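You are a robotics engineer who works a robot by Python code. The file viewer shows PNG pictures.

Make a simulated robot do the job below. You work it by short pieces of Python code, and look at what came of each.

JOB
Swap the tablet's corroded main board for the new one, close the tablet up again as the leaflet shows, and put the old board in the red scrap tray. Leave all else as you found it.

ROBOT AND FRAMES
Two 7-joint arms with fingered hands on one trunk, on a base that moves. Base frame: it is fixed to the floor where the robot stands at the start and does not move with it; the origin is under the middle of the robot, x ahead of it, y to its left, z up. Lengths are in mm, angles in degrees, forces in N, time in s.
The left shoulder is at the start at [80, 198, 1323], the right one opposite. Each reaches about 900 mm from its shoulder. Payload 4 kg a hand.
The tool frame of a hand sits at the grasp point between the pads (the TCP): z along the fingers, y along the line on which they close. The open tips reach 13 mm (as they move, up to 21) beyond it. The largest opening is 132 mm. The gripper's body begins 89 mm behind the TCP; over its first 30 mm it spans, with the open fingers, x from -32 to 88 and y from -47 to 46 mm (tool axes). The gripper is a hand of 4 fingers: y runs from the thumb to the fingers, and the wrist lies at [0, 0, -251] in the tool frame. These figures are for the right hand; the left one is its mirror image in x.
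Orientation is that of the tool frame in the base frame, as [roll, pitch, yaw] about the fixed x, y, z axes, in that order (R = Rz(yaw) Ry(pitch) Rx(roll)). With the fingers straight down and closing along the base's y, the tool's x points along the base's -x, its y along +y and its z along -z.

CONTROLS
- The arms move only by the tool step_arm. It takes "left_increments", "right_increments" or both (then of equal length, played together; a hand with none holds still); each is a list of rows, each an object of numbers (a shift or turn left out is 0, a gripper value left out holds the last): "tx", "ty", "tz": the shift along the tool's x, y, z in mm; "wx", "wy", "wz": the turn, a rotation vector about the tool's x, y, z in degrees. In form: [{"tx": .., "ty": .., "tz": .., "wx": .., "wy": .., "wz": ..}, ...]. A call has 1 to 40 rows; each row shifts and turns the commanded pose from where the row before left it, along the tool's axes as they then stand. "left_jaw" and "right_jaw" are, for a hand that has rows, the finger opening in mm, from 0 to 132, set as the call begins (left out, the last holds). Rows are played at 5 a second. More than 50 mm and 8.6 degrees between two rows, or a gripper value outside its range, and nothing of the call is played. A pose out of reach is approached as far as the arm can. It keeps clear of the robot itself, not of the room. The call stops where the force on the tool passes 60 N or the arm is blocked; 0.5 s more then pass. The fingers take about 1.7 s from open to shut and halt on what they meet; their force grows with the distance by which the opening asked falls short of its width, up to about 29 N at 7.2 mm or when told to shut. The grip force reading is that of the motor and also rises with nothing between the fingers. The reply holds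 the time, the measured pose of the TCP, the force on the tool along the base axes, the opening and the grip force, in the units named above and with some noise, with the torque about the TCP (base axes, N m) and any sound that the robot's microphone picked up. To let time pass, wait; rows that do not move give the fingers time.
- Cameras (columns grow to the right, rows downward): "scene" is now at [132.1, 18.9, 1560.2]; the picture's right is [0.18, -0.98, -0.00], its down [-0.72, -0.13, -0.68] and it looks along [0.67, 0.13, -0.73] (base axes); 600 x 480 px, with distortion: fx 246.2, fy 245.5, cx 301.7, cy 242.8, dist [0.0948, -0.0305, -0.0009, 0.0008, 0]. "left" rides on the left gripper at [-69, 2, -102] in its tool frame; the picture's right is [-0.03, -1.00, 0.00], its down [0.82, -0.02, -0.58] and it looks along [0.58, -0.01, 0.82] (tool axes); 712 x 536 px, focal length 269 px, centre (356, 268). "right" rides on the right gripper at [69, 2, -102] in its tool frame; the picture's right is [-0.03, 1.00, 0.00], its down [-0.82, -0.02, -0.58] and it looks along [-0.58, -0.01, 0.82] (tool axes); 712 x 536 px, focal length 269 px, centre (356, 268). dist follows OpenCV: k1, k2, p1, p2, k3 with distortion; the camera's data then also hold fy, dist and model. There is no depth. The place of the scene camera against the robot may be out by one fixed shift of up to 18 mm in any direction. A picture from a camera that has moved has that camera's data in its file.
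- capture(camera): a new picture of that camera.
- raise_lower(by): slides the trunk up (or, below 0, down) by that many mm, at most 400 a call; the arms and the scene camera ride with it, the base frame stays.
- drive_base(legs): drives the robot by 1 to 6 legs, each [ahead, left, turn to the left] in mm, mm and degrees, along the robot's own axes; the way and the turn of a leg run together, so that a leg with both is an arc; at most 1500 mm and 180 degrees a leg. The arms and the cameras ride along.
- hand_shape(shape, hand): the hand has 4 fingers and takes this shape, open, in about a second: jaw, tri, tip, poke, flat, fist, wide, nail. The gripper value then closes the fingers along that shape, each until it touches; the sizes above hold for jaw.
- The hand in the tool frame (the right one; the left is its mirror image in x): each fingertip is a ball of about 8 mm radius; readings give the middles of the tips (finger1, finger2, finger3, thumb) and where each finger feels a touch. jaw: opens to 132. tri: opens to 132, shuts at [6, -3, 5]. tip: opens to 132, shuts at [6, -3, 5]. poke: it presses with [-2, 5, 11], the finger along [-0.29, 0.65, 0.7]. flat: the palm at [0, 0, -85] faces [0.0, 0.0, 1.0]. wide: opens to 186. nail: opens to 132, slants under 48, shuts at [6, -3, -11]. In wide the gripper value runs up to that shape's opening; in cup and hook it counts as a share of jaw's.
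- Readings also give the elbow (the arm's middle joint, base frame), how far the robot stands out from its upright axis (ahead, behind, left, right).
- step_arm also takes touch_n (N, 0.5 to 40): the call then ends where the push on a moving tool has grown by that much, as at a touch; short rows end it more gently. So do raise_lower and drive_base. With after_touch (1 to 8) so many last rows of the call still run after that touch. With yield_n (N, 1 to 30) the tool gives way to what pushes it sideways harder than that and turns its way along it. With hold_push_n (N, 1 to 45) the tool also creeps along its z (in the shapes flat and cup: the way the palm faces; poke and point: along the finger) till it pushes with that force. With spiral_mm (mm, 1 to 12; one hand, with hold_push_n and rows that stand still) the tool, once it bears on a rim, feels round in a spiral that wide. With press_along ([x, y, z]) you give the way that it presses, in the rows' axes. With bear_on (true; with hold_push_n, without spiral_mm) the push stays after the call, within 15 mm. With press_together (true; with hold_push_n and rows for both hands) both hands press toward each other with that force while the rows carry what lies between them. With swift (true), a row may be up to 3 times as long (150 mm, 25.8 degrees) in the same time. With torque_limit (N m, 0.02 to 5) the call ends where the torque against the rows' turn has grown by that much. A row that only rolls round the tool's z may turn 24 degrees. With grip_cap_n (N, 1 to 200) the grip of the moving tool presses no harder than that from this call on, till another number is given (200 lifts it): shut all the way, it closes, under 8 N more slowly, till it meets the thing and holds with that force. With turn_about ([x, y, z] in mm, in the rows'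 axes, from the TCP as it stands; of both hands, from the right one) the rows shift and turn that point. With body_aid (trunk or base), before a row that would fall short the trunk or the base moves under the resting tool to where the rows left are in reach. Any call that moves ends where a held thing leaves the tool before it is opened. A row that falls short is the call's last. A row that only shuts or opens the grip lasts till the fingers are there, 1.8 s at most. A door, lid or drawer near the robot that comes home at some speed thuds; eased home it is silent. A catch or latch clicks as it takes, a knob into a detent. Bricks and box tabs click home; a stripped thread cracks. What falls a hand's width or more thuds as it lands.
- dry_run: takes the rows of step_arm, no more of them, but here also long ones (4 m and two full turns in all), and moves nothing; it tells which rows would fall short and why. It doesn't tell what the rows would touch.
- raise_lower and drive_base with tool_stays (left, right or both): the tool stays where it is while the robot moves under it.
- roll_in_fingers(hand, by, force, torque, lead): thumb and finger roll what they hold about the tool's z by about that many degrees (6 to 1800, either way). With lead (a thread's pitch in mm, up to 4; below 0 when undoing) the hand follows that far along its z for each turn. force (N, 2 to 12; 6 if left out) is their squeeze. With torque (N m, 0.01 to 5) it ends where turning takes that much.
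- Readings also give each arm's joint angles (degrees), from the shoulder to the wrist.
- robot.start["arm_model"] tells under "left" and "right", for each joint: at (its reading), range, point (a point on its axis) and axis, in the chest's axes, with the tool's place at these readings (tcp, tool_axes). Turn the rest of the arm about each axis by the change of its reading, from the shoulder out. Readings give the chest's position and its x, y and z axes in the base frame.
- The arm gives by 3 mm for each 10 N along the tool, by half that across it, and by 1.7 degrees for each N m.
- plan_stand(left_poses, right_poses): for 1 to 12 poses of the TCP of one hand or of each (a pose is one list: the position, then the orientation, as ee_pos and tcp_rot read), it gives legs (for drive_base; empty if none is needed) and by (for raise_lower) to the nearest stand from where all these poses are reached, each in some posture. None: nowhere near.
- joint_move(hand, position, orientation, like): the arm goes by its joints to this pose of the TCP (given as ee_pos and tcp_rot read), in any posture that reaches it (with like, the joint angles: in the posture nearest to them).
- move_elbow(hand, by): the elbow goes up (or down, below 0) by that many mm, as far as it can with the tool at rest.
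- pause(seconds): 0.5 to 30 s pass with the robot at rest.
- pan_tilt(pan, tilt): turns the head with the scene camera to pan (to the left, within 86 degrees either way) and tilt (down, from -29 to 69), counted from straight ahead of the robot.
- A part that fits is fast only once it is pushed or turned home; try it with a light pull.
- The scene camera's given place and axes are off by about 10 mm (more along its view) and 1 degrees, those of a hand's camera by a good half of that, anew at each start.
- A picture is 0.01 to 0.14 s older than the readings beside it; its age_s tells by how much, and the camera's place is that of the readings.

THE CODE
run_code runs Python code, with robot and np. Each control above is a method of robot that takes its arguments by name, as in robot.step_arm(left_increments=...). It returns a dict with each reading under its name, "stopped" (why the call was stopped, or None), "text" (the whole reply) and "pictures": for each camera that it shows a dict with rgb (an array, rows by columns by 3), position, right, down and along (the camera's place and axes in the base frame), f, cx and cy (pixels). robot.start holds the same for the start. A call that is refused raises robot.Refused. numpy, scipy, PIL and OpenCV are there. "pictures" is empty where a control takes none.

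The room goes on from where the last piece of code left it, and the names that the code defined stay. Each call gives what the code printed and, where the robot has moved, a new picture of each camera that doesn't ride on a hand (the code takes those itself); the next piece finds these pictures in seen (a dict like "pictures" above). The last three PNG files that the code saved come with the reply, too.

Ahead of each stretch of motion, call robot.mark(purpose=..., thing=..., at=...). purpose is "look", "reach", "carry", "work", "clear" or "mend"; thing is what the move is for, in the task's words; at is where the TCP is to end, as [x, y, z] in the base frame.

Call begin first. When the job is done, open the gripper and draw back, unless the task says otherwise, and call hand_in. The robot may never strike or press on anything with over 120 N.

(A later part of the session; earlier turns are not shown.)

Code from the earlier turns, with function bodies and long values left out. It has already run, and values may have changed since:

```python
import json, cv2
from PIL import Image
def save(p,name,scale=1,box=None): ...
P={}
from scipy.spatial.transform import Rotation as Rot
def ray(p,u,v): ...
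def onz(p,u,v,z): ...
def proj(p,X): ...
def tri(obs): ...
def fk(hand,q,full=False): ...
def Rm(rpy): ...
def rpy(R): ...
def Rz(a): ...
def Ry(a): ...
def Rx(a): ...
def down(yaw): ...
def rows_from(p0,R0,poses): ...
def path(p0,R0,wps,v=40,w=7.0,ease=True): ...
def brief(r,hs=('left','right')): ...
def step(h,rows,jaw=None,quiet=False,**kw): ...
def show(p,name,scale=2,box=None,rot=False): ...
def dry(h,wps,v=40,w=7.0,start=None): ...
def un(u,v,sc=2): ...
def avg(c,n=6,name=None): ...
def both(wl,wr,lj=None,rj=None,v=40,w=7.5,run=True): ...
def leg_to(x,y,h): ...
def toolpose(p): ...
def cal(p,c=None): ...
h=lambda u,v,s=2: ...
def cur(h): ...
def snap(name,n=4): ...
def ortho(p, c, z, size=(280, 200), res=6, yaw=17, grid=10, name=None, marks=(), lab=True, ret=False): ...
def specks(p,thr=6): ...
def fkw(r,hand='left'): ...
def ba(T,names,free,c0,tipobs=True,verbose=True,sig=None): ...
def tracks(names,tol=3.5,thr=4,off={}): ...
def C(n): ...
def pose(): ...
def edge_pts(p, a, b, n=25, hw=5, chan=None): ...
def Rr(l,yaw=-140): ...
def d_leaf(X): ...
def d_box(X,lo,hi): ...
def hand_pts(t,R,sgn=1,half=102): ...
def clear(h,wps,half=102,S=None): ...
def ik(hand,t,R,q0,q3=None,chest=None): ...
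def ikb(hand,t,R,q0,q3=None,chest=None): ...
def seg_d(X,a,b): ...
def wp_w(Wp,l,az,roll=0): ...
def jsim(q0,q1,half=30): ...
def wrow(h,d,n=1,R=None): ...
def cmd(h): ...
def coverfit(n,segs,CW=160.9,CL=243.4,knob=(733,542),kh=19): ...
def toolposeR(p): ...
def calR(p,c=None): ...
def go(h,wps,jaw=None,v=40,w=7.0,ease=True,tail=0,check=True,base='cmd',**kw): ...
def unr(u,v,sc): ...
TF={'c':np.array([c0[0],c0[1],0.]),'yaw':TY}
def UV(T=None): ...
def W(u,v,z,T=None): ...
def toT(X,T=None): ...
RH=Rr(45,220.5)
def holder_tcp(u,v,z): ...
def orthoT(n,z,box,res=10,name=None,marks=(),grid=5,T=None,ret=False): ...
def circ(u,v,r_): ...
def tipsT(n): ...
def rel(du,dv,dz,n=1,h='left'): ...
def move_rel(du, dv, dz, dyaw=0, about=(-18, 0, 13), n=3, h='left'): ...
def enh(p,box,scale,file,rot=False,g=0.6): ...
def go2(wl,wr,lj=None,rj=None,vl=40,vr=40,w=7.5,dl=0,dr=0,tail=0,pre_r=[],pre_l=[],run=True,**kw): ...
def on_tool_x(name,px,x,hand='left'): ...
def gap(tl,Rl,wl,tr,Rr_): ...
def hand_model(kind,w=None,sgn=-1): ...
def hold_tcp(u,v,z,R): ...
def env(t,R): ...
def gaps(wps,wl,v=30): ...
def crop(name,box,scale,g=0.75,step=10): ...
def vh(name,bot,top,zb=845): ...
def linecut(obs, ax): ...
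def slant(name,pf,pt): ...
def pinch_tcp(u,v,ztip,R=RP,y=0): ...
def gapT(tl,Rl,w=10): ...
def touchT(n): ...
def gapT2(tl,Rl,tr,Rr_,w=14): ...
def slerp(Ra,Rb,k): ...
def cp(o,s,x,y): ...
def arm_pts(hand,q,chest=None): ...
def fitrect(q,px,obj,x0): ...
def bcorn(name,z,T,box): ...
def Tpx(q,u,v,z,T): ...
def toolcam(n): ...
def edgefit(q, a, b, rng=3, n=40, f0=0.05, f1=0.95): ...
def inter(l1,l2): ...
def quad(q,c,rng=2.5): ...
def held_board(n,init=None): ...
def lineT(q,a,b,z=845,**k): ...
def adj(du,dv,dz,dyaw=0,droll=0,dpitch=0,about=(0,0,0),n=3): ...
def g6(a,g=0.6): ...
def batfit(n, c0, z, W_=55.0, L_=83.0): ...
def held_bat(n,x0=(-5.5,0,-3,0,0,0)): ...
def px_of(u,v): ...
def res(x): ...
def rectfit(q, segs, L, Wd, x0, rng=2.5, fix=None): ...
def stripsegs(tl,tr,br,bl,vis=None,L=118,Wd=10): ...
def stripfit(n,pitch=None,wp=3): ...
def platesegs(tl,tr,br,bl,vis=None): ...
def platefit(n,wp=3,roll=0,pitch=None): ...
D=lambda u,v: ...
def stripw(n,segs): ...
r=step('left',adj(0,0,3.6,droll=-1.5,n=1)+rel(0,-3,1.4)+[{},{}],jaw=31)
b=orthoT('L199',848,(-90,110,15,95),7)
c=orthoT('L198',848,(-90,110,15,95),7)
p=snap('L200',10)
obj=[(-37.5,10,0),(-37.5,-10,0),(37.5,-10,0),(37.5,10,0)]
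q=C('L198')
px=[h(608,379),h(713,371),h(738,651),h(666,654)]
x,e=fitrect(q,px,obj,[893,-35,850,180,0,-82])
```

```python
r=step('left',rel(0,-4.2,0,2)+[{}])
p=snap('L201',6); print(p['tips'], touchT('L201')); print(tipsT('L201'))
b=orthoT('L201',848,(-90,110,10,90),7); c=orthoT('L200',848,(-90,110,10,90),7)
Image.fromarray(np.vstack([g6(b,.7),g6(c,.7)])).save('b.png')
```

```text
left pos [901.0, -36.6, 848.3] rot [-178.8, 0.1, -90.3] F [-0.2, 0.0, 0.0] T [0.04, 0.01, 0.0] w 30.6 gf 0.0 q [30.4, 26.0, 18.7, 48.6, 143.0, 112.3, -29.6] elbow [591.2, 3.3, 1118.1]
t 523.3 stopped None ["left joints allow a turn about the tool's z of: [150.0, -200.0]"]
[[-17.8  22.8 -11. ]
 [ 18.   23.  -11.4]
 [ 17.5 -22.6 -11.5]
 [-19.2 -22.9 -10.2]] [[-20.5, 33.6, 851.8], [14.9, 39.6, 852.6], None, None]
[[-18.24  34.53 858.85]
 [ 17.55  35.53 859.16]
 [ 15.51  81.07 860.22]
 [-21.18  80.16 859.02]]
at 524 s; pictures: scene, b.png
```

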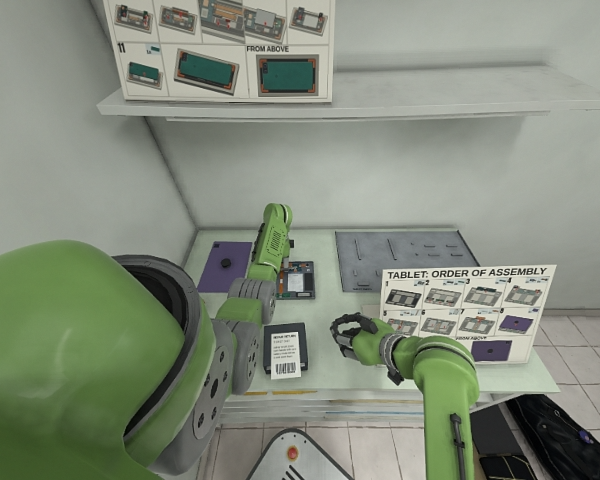

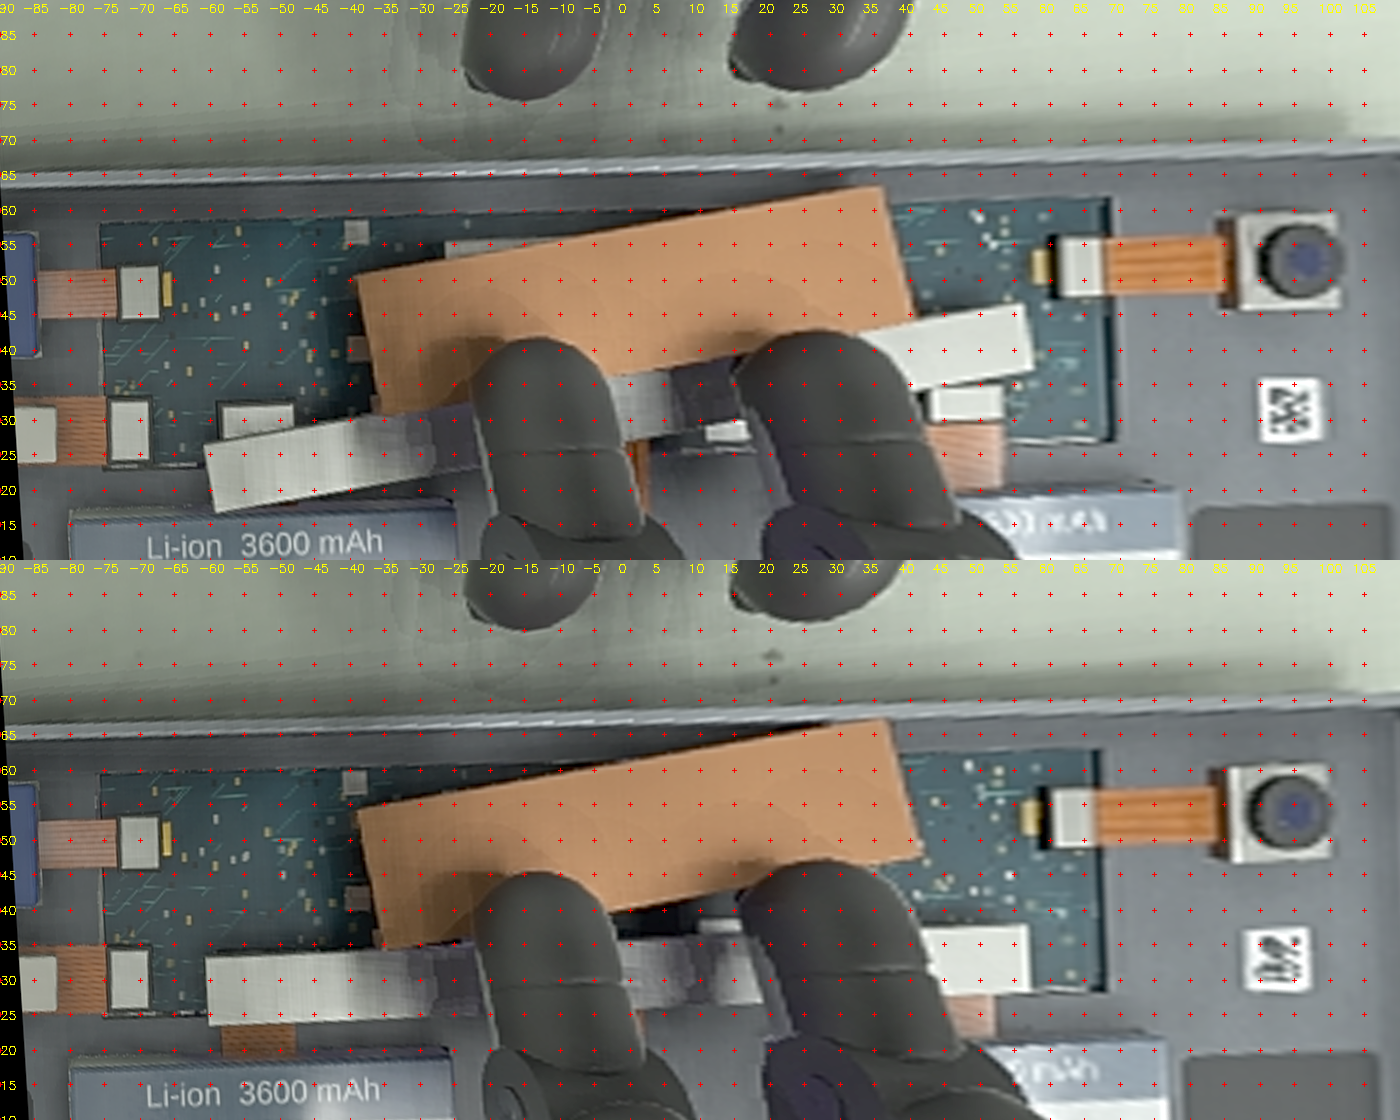

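```python
for k in P:
    if k.startswith('L') and k[1:].isdigit():
        t,R=toolpose(P[k])
        if t[1]<-200: print(k,t.round(0),Rot.from_matrix(R).as_euler('xyz',degrees=True).round(0),end=' | ')
print([k for k in P if not (k.startswith('L') and k[1:].isdigit())])
show(P['L201'],'a.png',2)
```

```text
L94 [ 899. -220.  873.] [-179.  -20.  -92.] | L95 [ 897. -219.  865.] [-179.  -20.  -92.] | L96 [ 896. -218.  888.] [-179.  -20.  -92.] | L112 [ 855. -300.  885.] [-180.   -0.  -91.] | L113 [ 851. -342.  861.] [180.   0. -92.] | L114 [ 852. -341.  846.] [180.   0. -92.] | L115 [ 851. -341.  846.] [180.   0. -92.] | L116 [ 853. -342.  862.] [180.   0. -92.] | L127 [ 900. -219.  875.] [-178.  -20.  -92.] | L128 [ 899. -220.  863.] [-178.  -20.  -93.] | L129 [ 898. -220.  863.] [-178.  -20.  -93.] | L130 [ 899. -222.  875.] [-178.  -20.  -92.] | ['scene', 'left', 'right', 's2', 'leaf1', 'leaf2', 'leaf3', 'R1', 'S3', 'S4', 'R2', 'R3', 'R4', 'R5', 'S5', 'R6', 'R7', 'R8', 'R9', 'R10', 'R11', 'R12', 'R13', 'R14', 'R15', 'R16', 'R17', 'R18', 'R19', 'R20', 'R21', 'R22', 'R23', 'pl_grip', 'R24', 'R25', 'pl_grip2', 'pl_up', 'R26', 'R27', 'R28', 'R29', 'R30', 'R31', 'plate_held', 'R33', 'R36', 'R39', 'R40', 'R41', 'strip_ref', 'R49', 'R52', 'R53', 'R54', 'batL_ref', 'batL_held', 'batR_ref', 'R65', 'R66', 'batR_held', 'long_ref', 'long_held', 'short_ref', 'short_held', 'spk_ref', 'spk_held', 'cam_ref', 'S93', 'R93', 'cam_held', 'R94', 'board_ref', 'R101', 'R102', 'board_held_old', 'S104', 'R104', 'S111', 'R111']
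at 524 s; pictures: a.png
```

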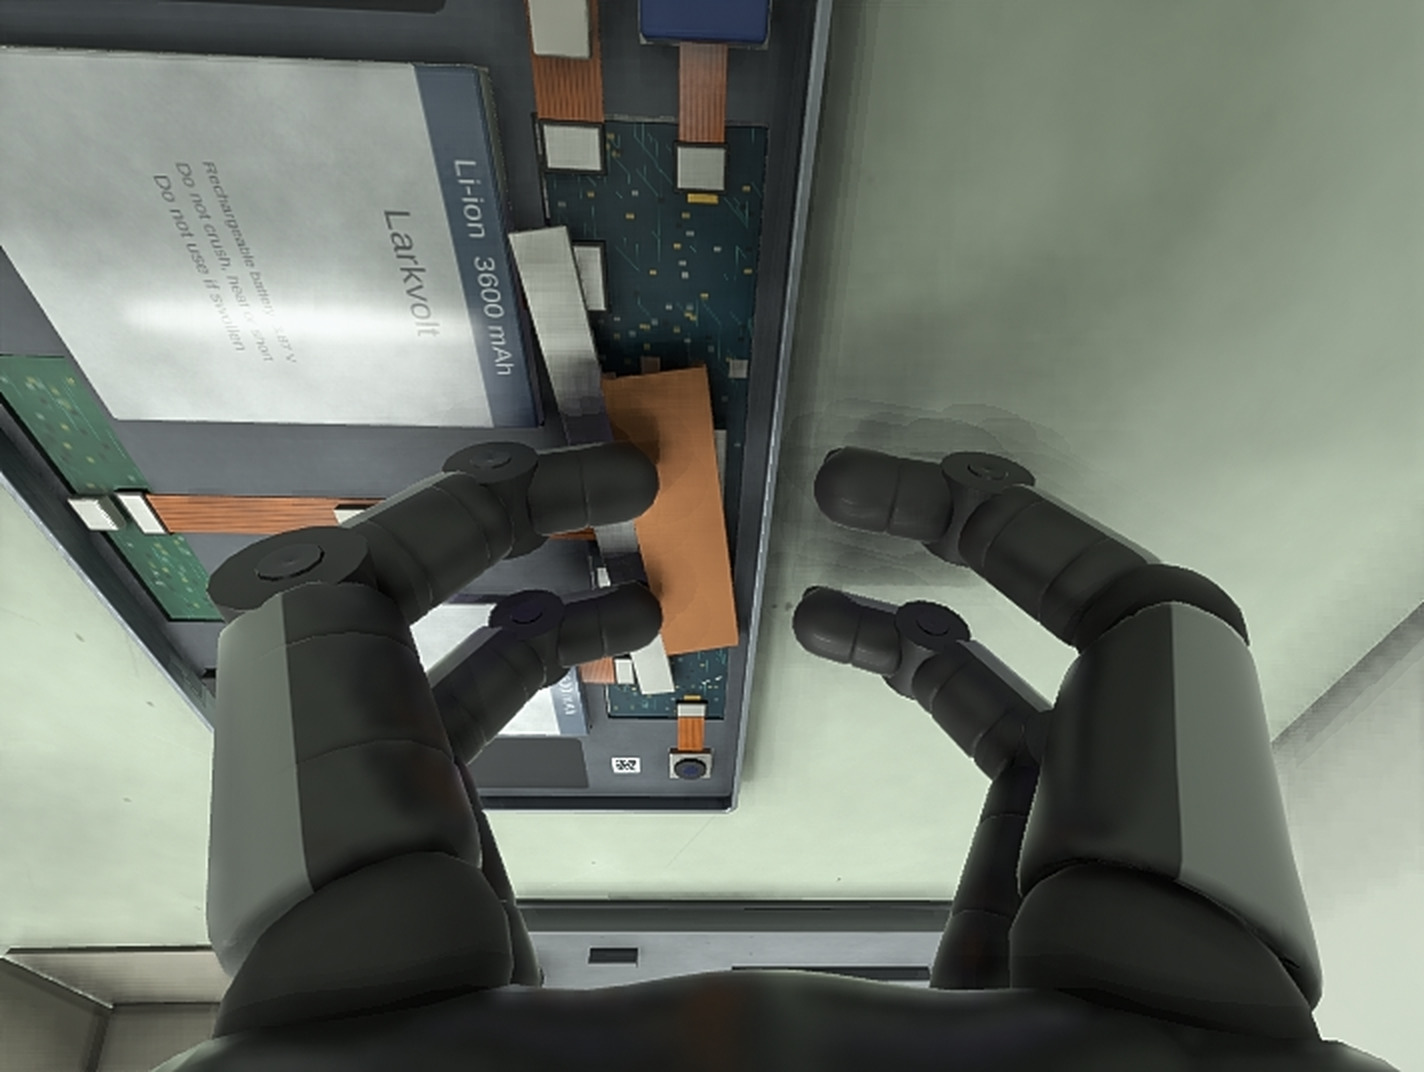

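```python
show(P['L112'],'a.png',2); show(P['L116'],'b.png',2); show(P['R40'],'c.png',2)
```

```text
at 524 s; pictures: a.png, b.png, c.png
```

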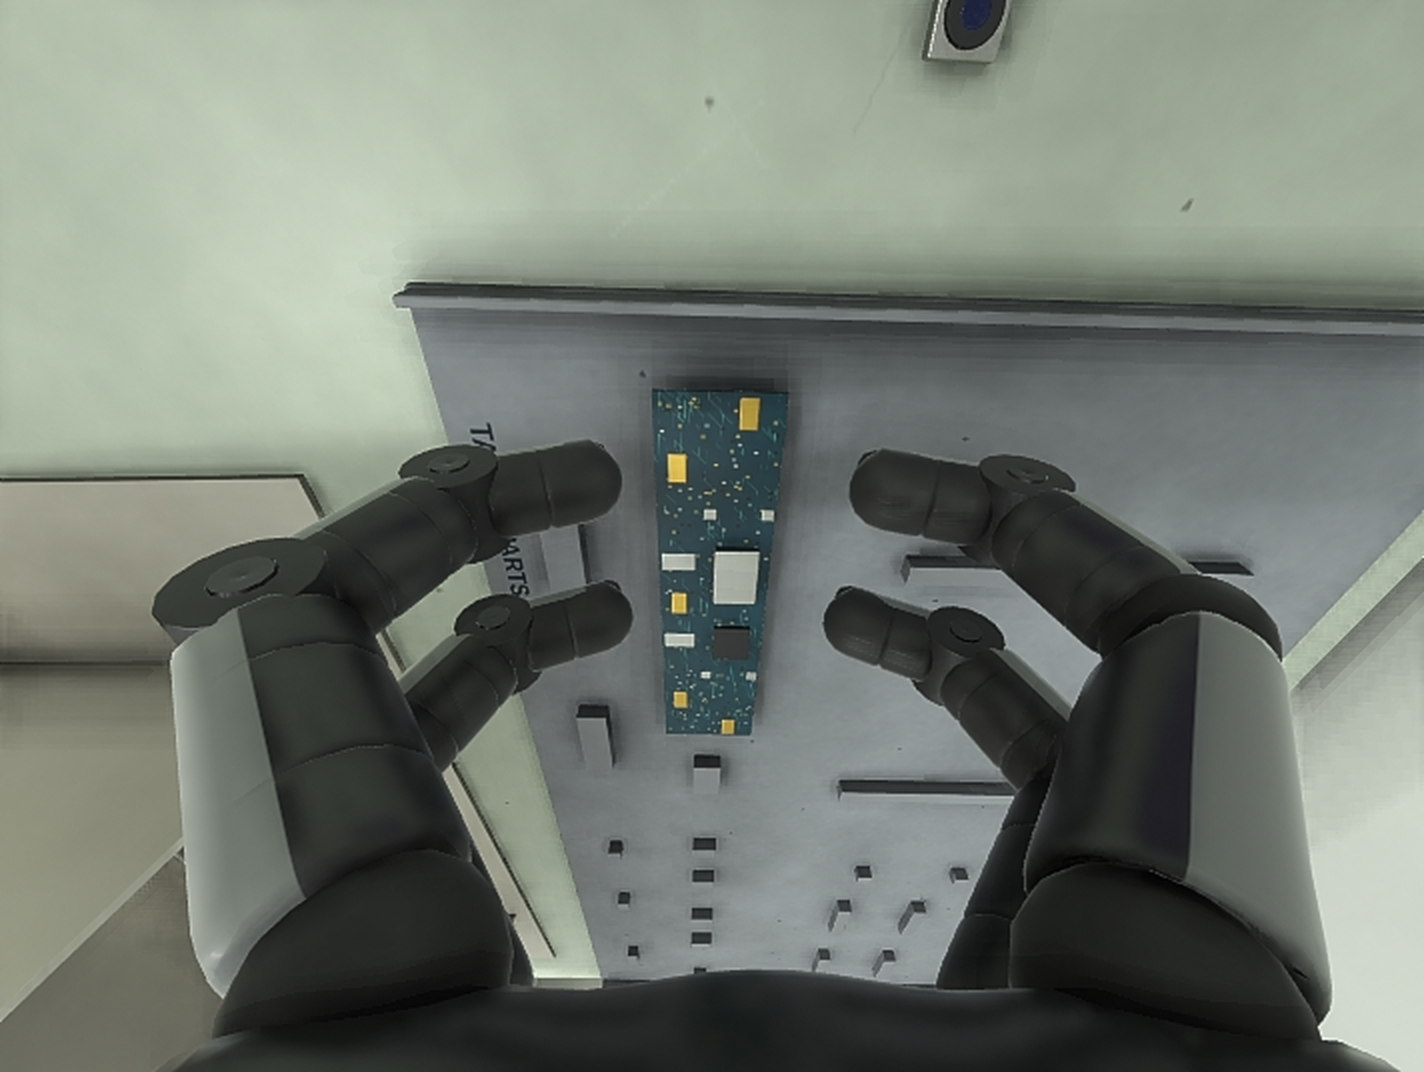

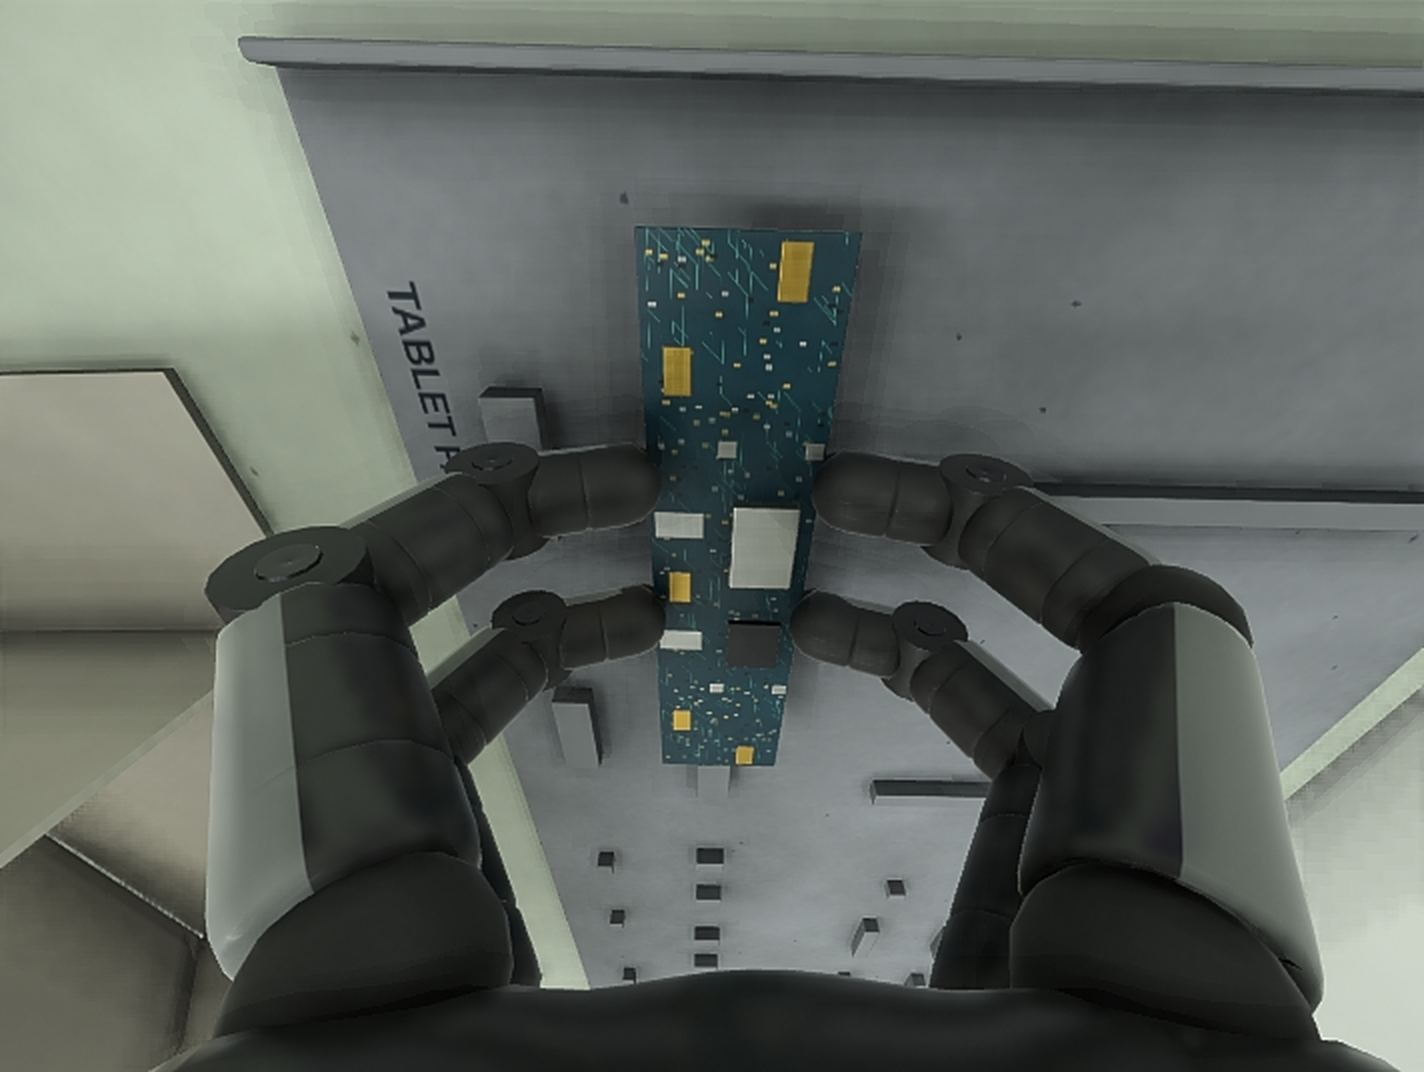

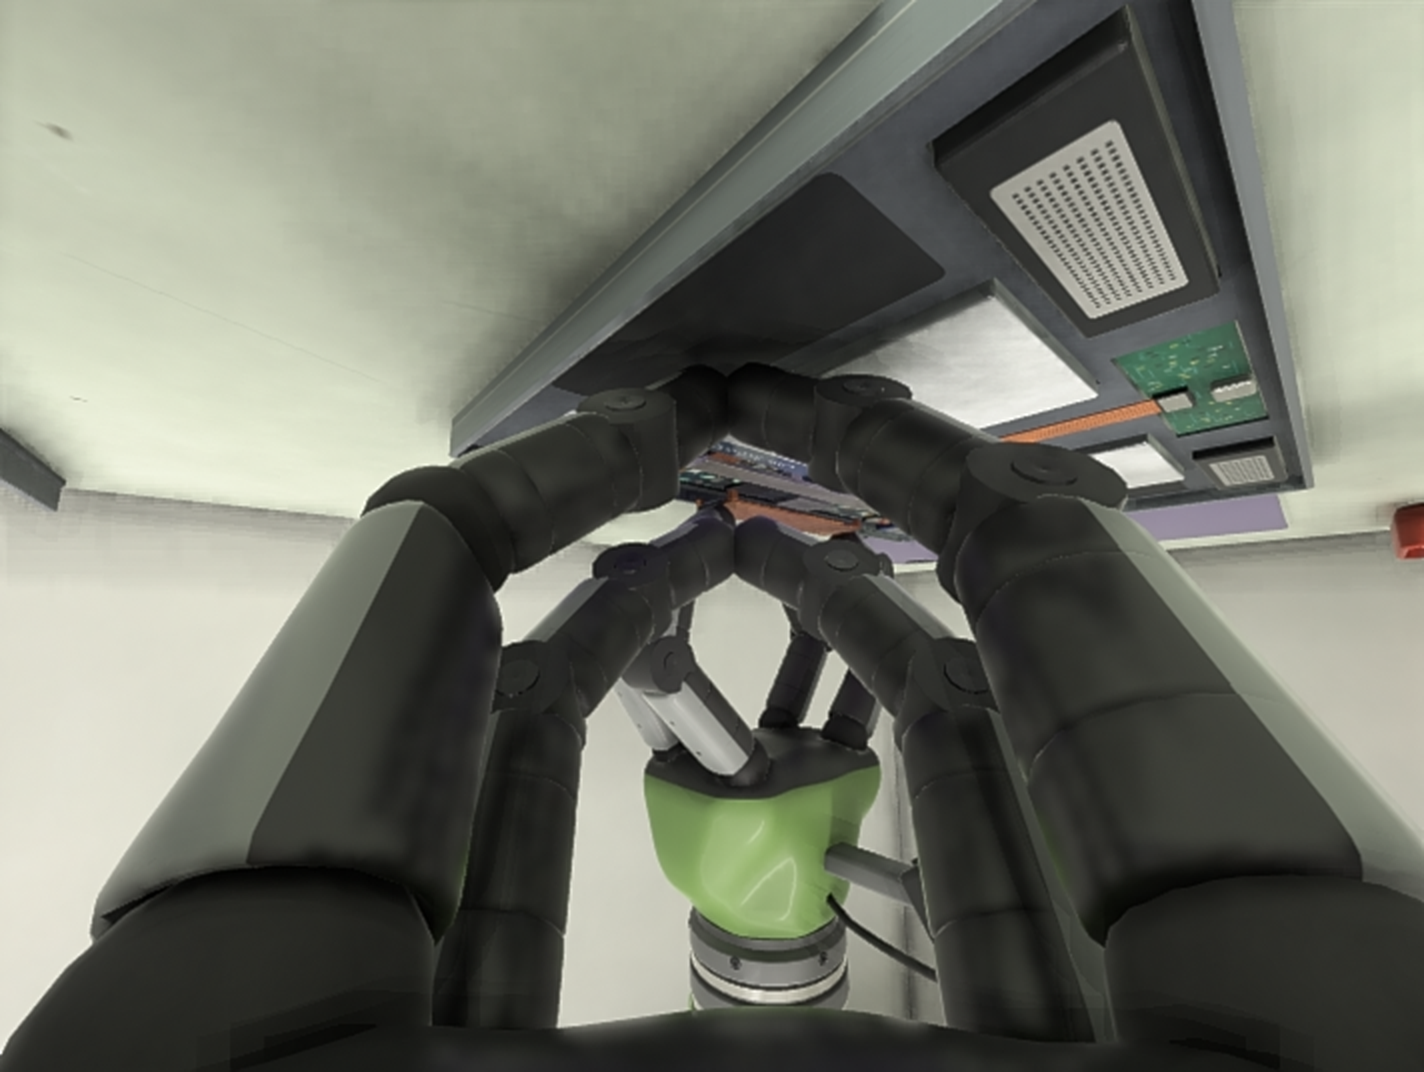

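```python
from scipy.optimize import minimize
def mkT(u,v,dyaw,T=None):
    T=T or TF; c=W(u,v,0,T); return dict(c=c,yaw=T['yaw']+dyaw)
T185=mkT(-2.7,2.75,0.1)
PATCH=[(-86,-62,36,74),(60,104,36,74),(-78,-30,22,33),(-62,-42,56,76)]
def patches(q,T,dz,PT=PATCH,res=3):
    out=[]
    for b in PT:
        im=ortho(q,T['c'],847+dz,b,res,T['yaw'],ret=True).astype(np.float32).mean(2)
        im=cv2.GaussianBlur(im,(0,0),1.2)-cv2.GaussianBlur(im,(0,0),8); out.append((im-im.mean())/(im.std()+1e-3))
    return out
REFP=patches(C('L185'),T185,0)
REG={'L185':(T185,0)}
def reg(n,T0,use=(0,1,2,3)):
    q=C(n); PT=[PATCH[i] for i in use]
    def f(x):
        ps=patches(q,mkT(x[0],x[1],x[2],T0),x[3],PT); return -np.mean([(a*REFP[i]).mean() for a,i in zip(ps,use)])
    best=min([(f([a,b,0,0]),a,b) for a in(-2,-1,0,1,2) for b in(-2,-1,0,1,2)])
    x0=np.array([best[1],best[2],0,0.]); so=minimize(f,x0,method='Nelder-Mead',options=dict(initial_simplex=np.vstack([x0,x0+np.diag([.7,.7,.4,1.])]),xatol=0.03,fatol=1e-4))
    T=mkT(*so.x[:3],T0); REG[n]=(T,so.x[3]); print(n,'reg',so.x.round(2),'ncc',round(-so.fun,2),'c',T['c'][:2],'yaw',round(T['yaw'],2)); return T
def oR(n,z=848,box=(-85,105,22,88),res=7,marks=(),g=.7):
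    T,dz=REG[n]; return g6(ortho(C(n),T['c'],z+dz,box,res,T['yaw'],5,None,marks),g)
def inR(n,X):
    T,dz=REG[n]; return toT(X,T)-np.array([0,0,dz])
def tipsR(n):
    t,R=toolpose(P[n]); return inR(n,t+P[n]['tips']@R.T)
rect=lambda u0,u1,v0,v1:[(u0,v0),(u1,v0),(u1,v1),(u0,v1)]
SEATS=[rect(-59,59,39.4,49.4),rect(-37.5,37.5,52.2,72.2)]
T201=reg('L201',mkT(0.3,-15.75,1.25,T185)); T195=reg('L195',T185)
Image.fromarray(np.vstack([oR('L201',marks=SEATS),oR('L185',marks=SEATS),oR('L195',marks=SEATS)])).save('a.png')
print(tipsR('L201'))
```

```text
L201 reg [ 1.78 -0.23  0.16  1.99] ncc 0.8 c [829.95 -33.75] yaw -0.74
L195 reg [ 0.34  0.56 -0.04  0.55] ncc 0.89 c [846.51 -32.64] yaw -2.19
[[-16.39  48.16 856.86]
 [ 19.41  48.22 857.17]
 [ 18.58  93.81 858.23]
 [-18.13  93.86 857.03]]
at 524 s; pictures: a.png
```

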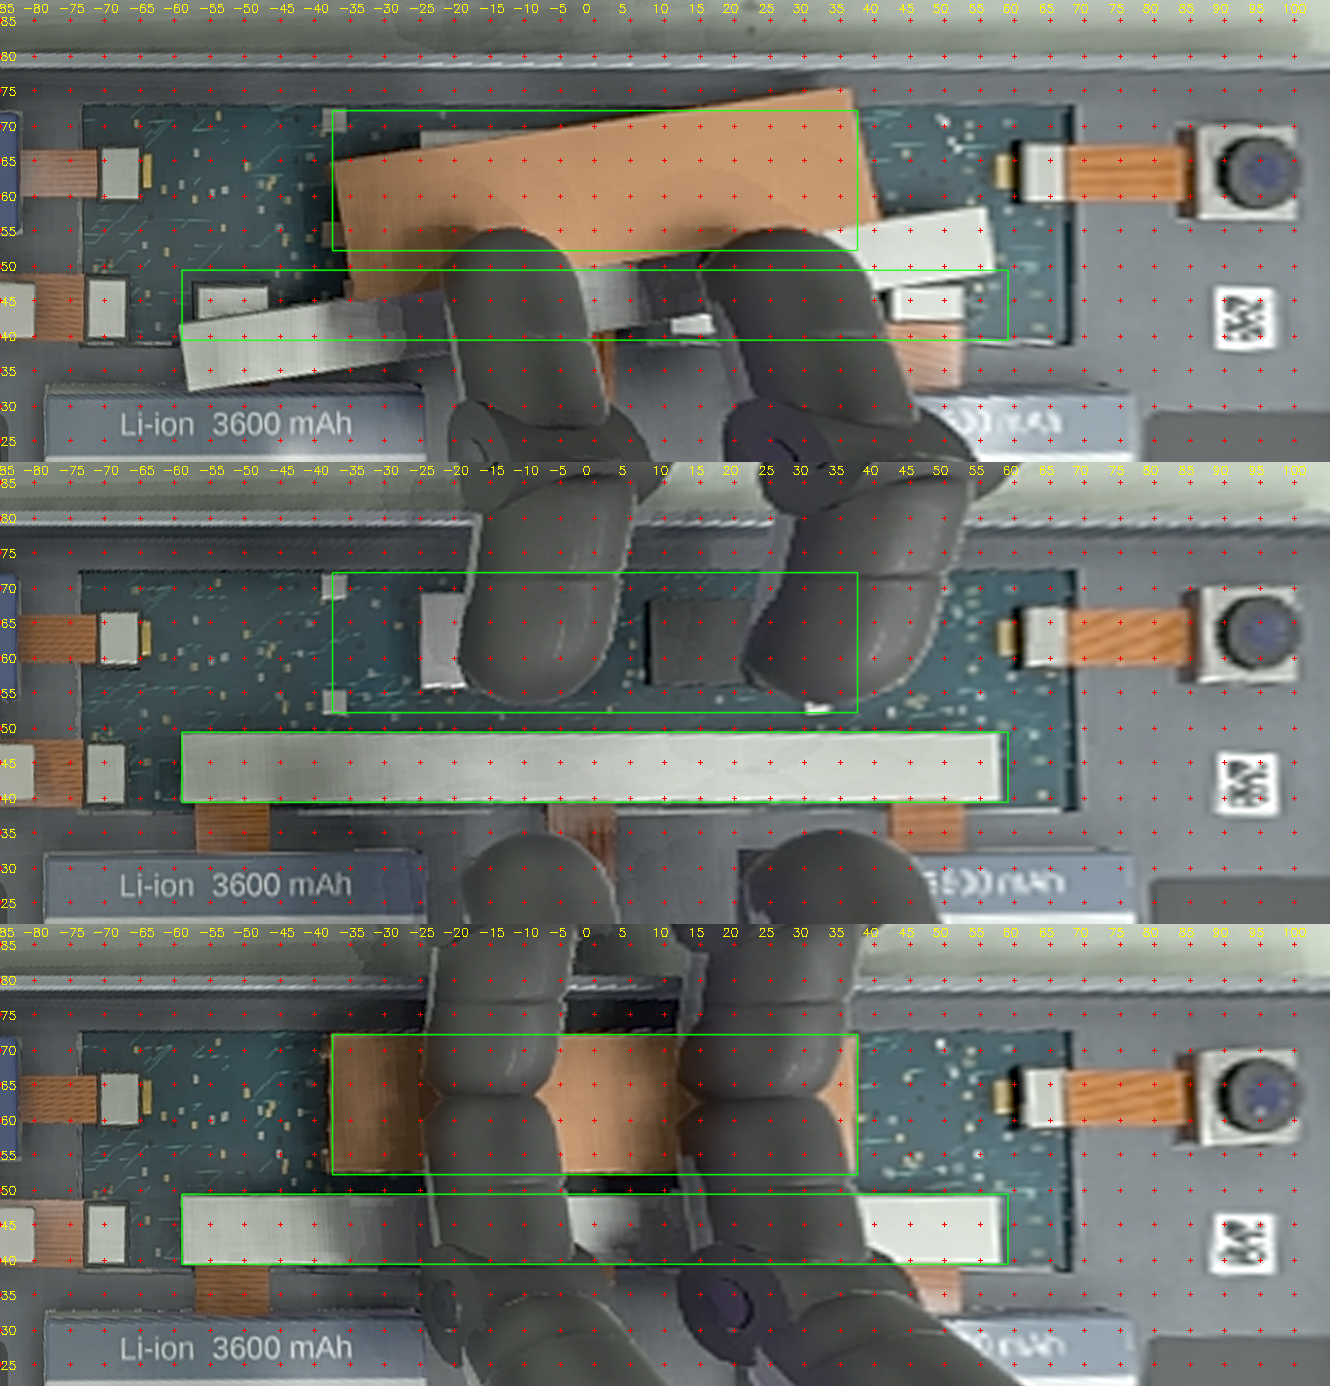

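```python
TF0=dict(TF); TF=dict(c=np.array([829.9,-33.0,0.]),yaw=-0.8)
robot.mark(purpose='mend',thing='grey strip',at=W(3,68,848).round(0).tolist())
r=step('left',adj(0,0.1,0,dyaw=-7.6,about=(-17.8,22.8,-3),n=5)+[{}],touch_n=3)
p=snap('L202',6); print(p['tips']); reg('L202',TF); print(tipsR('L202'))
Image.fromarray(np.vstack([oR('L202',marks=SEATS),oR('L201',marks=SEATS)])).save('a.png')
```

```text
left pos [897.5, -38.0, 849.7] rot [-179.0, 0.1, -97.8] F [0.6, 0.0, 0.1] T [0.03, 0.02, -0.02] w 30.9 gf 0.0 q [30.2, 24.7, 20.2, 49.0, 142.7, 113.4, -37.4] elbow [586.9, 1.8, 1117.1]
t 525.2 stopped None ["left joints allow a turn about the tool's z of: [140.0, -210.0]"]
[[-17.7  24.2 -11. ]
 [ 17.8  24.1 -11.1]
 [ 17.5 -22.6 -11.5]
 [-19.2 -22.9 -10.2]]
L202 reg [-0.35  0.91  0.07  0.74] ncc 0.77 c [830.82 -32.67] yaw -0.73
[[-16.94  44.71 858.09]
 [ 18.3   40.43 858.17]
 [ 23.77  86.8  859.31]
 [-12.61  91.64 858.03]]
at 525 s; pictures: scene, a.png
```

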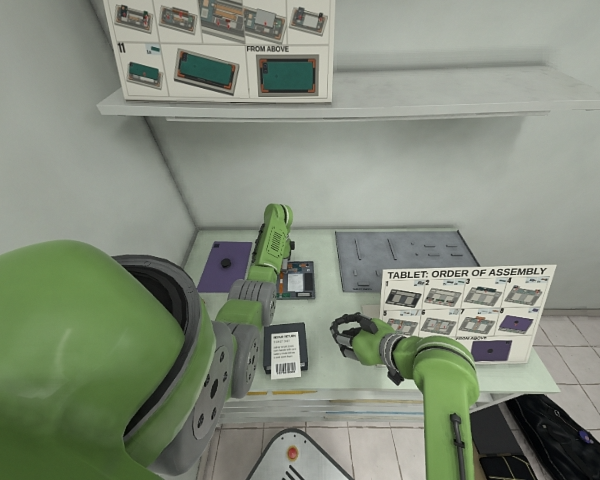

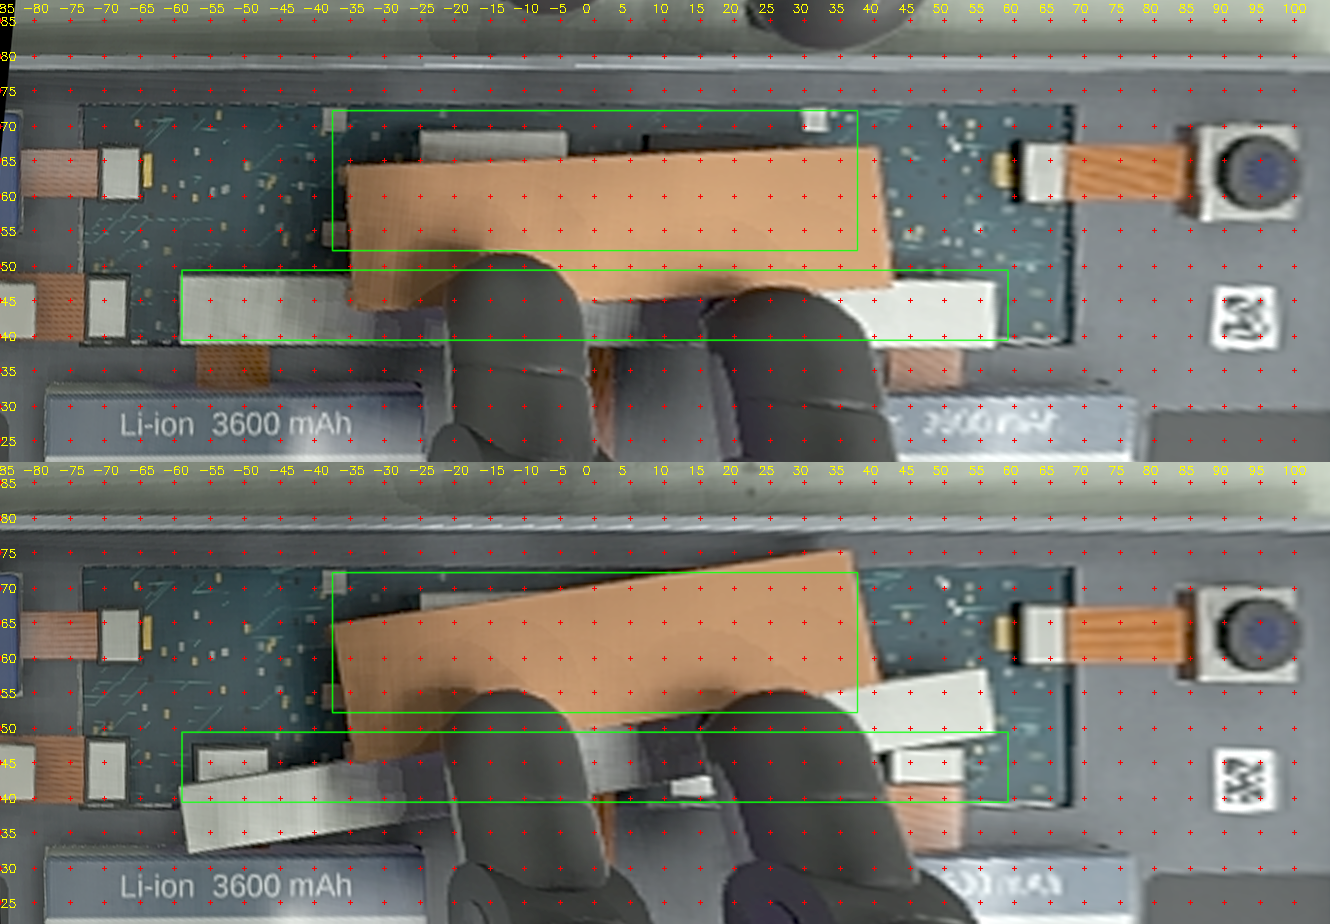

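```python
def pxR(n,u,v,z=848):
    T,dz=REG[n]; return proj(C(n),W(u,v,z+dz,T)[None])[0]
def platecorners(n,cs):
    px=[pxR(n,*c) for c in cs]; q=C(n)
    x,e=fitrect(q,px,obj,np.r_[W(0,60,850),180,0,-92]); X=inR(n,np.array(obj)@Rm(x[3:]).T+x[:3]); print(x[3:],round(e,2)); print(X); return x
x=platecorners('L202',[(-34.7,43.7),(-35.5,64),(40.7,67),(42.7,47)])
Image.fromarray(crop('L202',(265,160,405,350),7,0.5)).save('a.png')
```

```text
[177.95  -0.79 -88.27] 0.5
[[-34.97  44.04 849.29]
 [-35.81  64.01 848.57]
 [ 39.11  67.23 849.61]
 [ 39.96  47.26 850.33]]
at 525 s; pictures: a.png
```

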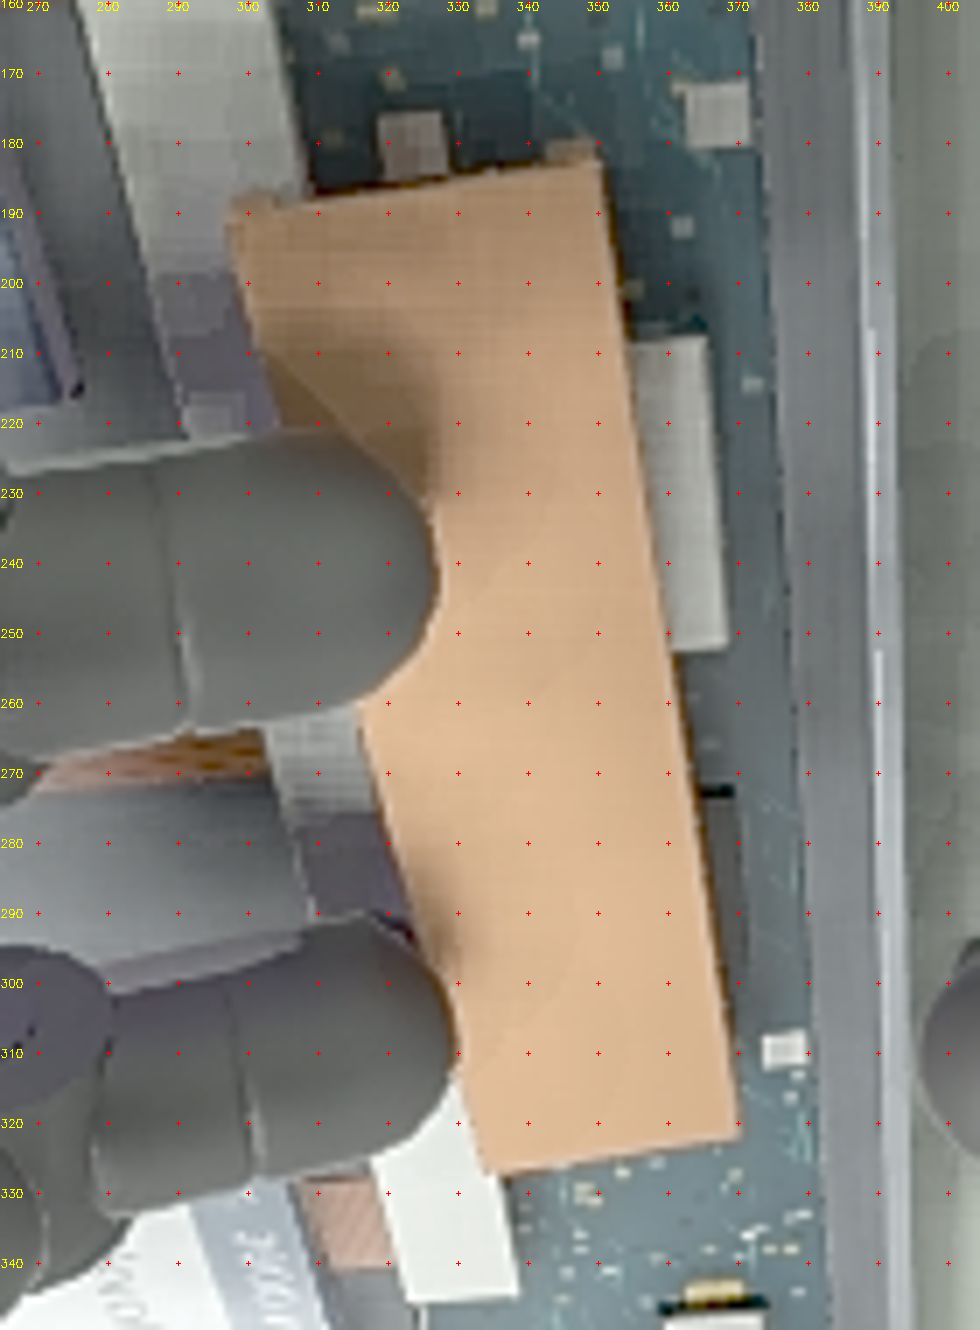

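```python
robot.mark(purpose='mend',thing='copper plate',at=W(18,74,848).round(0).tolist())
t,R=cur('left'); Xc=W(-35.8,64,849.5,REG['L202'][0]); a=R.T@(Xc-t); print(a)
r=step('left',rel(0,1.5,1.6)+adj(15,8.3,0,dyaw=-2.3,about=a,n=3)+[{}],touch_n=3)
p=snap('L203',6); print(p['tips']); reg('L203',TF,use=(0,1,2,3)); print(tipsR('L203'))
Image.fromarray(np.vstack([oR('L203',marks=SEATS),oR('L202',marks=SEATS)])).save('a.png')
Image.fromarray(crop('L203',(265,130,405,350),6,0.5)).save('b.png')
```

```text
[-38.79   7.53  -1.4 ]
left pos [905.1, -53.0, 850.7] rot [-179.0, -0.1, -100.3] F [0.5, -0.1, -0.1] T [0.0, 0.0, -0.01] w 30.5 gf 0.0 q [28.6, 28.2, 18.2, 46.1, 143.7, 111.5, -37.3] elbow [593.8, -4.6, 1127.9]
t 526.5 stopped None ["left joints allow a turn about the tool's z of: [140.0, -210.0]"]
[[-18.5  24.2  -9.3]
 [ 17.8  24.1 -11.1]
 [ 17.5 -22.6 -11.5]
 [-19.2 -22.9 -10.2]]
L203 reg [ 0.31  0.55 -0.31  1.81] ncc 0.61 c [830.44 -33.32] yaw -1.11
[[ -3.85  53.96 857.79]
 [ 31.99  48.2  859.56]
 [ 39.2   94.32 860.73]
 [  3.03 100.54 859.46]]
at 527 s; pictures: scene, a.png, b.png
```

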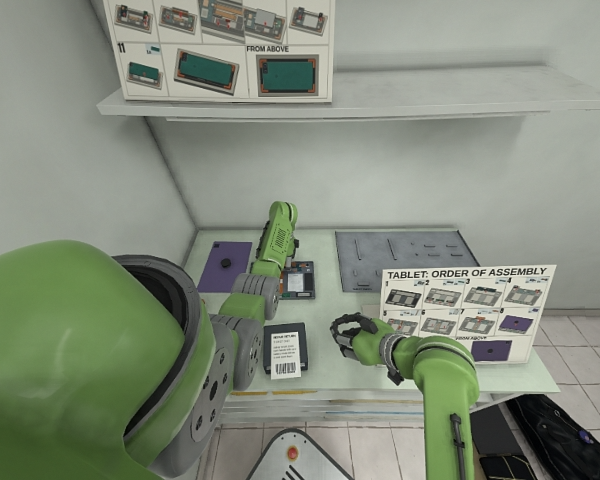

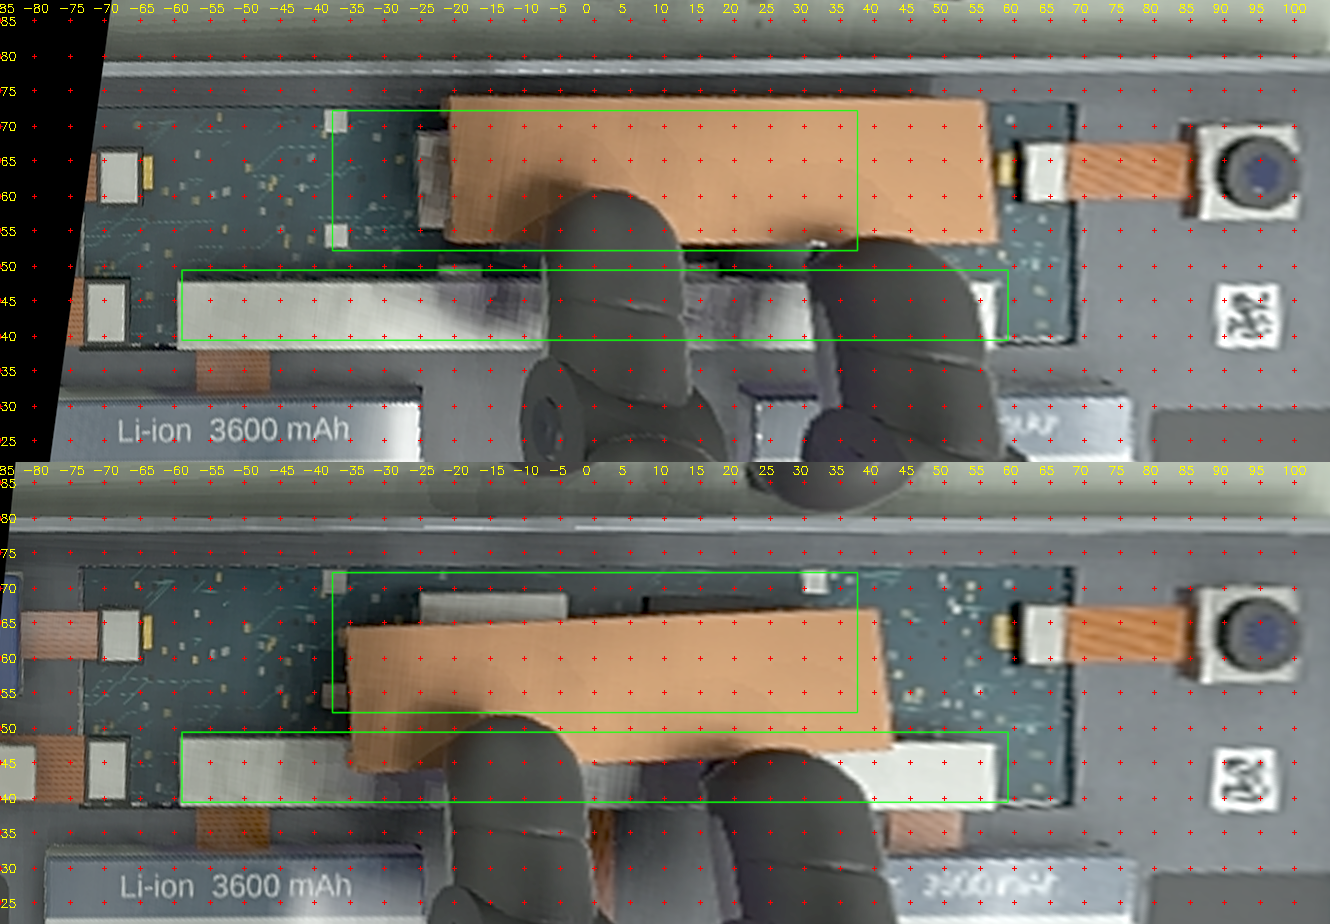

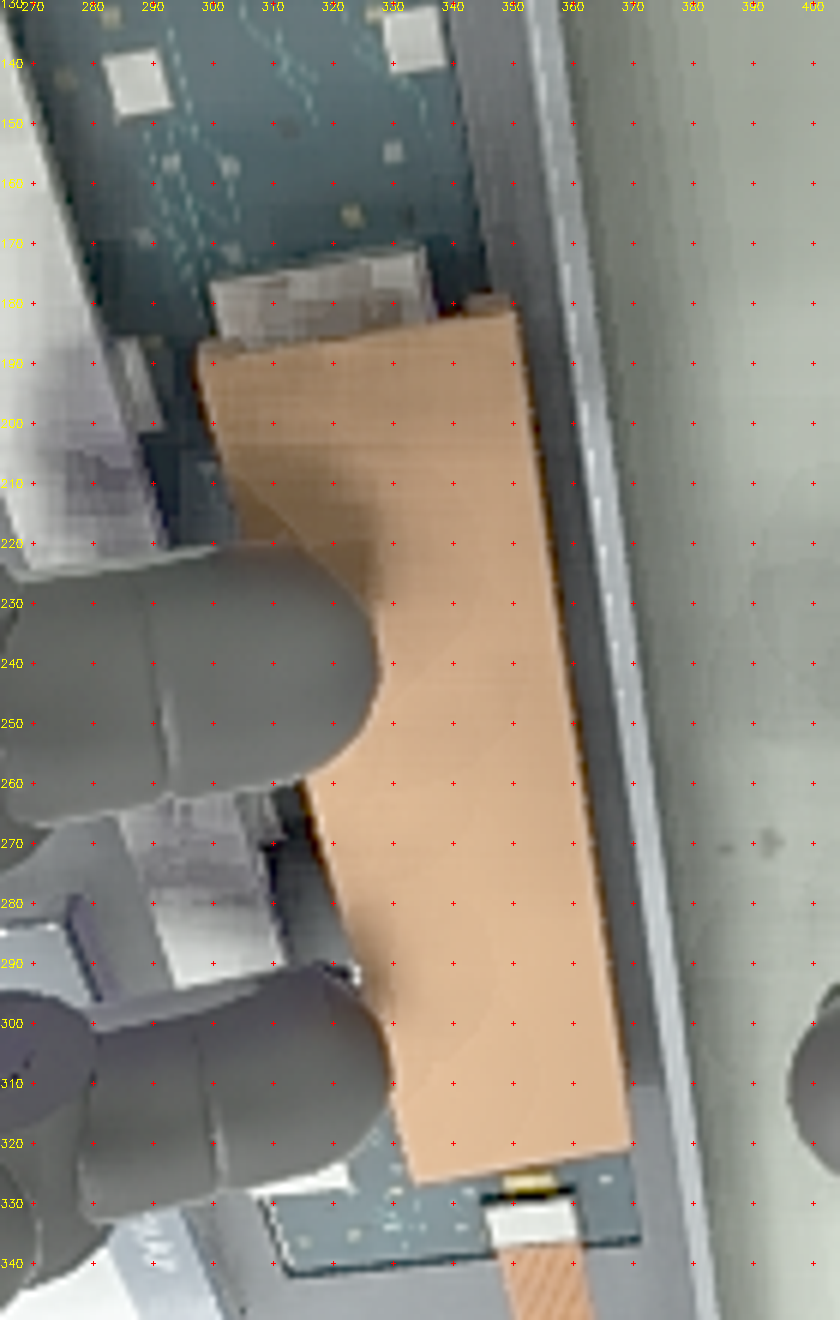

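```python
r=step('left',adj(0,0,-3.2,droll=-1.0,about=(0,22,-3),n=2),touch_n=2.5)
if not r['stopped']:
    r=step('left',rel(0,-1.6,0)+adj(0,0,0,dyaw=4,about=(17.8,19,-3),n=3)+[{}])
p=snap('L204',6); print(p['tips'],r.get('left_touch')); reg('L204',TF); print(tipsR('L204'))
Image.fromarray(np.vstack([oR('L204',marks=SEATS),oR('L203',marks=SEATS)])).save('a.png')
Image.fromarray(crop('L204',(265,130,405,350),6,0.5)).save('b.png')
```

```text
left pos [907.1, -54.5, 846.0] rot [179.9, 0.1, -100.1] F [-0.1, -0.3, 0.3] T [0.0, 0.0, -0.03] w 30.6 gf 0.1 q [28.5, 30.0, 16.9, 44.1, 143.9, 110.8, -36.8] elbow [601.3, -4.6, 1129.1]
t 527.3 stopped None ["left joints allow a turn about the tool's z of: [140.0, -210.0]"]
left pos [903.6, -52.3, 846.9] rot [179.9, 0.1, -96.1] F [0.4, 0.6, 0.3] T [0.0, 0.01, -0.04] w 30.5 gf 0.1 q [28.8, 29.2, 17.2, 45.1, 143.6, 111.6, -33.5] elbow [598.6, -3.3, 1128.1]
t 528.6 stopped None ["left joints allow a turn about the tool's z of: [140.0, -200.0]"]
[[-18.8  23.  -11.7]
 [ 17.8  23.7  -9.5]
 [ 17.5 -22.6 -11.5]
 [-19.2 -22.9 -10.2]] [[-15.6, 21.9, -4.0], [17.6, 19.0, -4.2], None, None]
L204 reg [1.25 0.9  0.11 0.05] ncc 0.7 c [830.78 -34.26] yaw -0.69
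[[ -4.37  52.37 856.41]
 [ 31.98  48.13 854.15]
 [ 36.16  94.25 856.06]
 [ -0.34  98.09 854.82]]
at 529 s; pictures: scene, a.png, b.png
```

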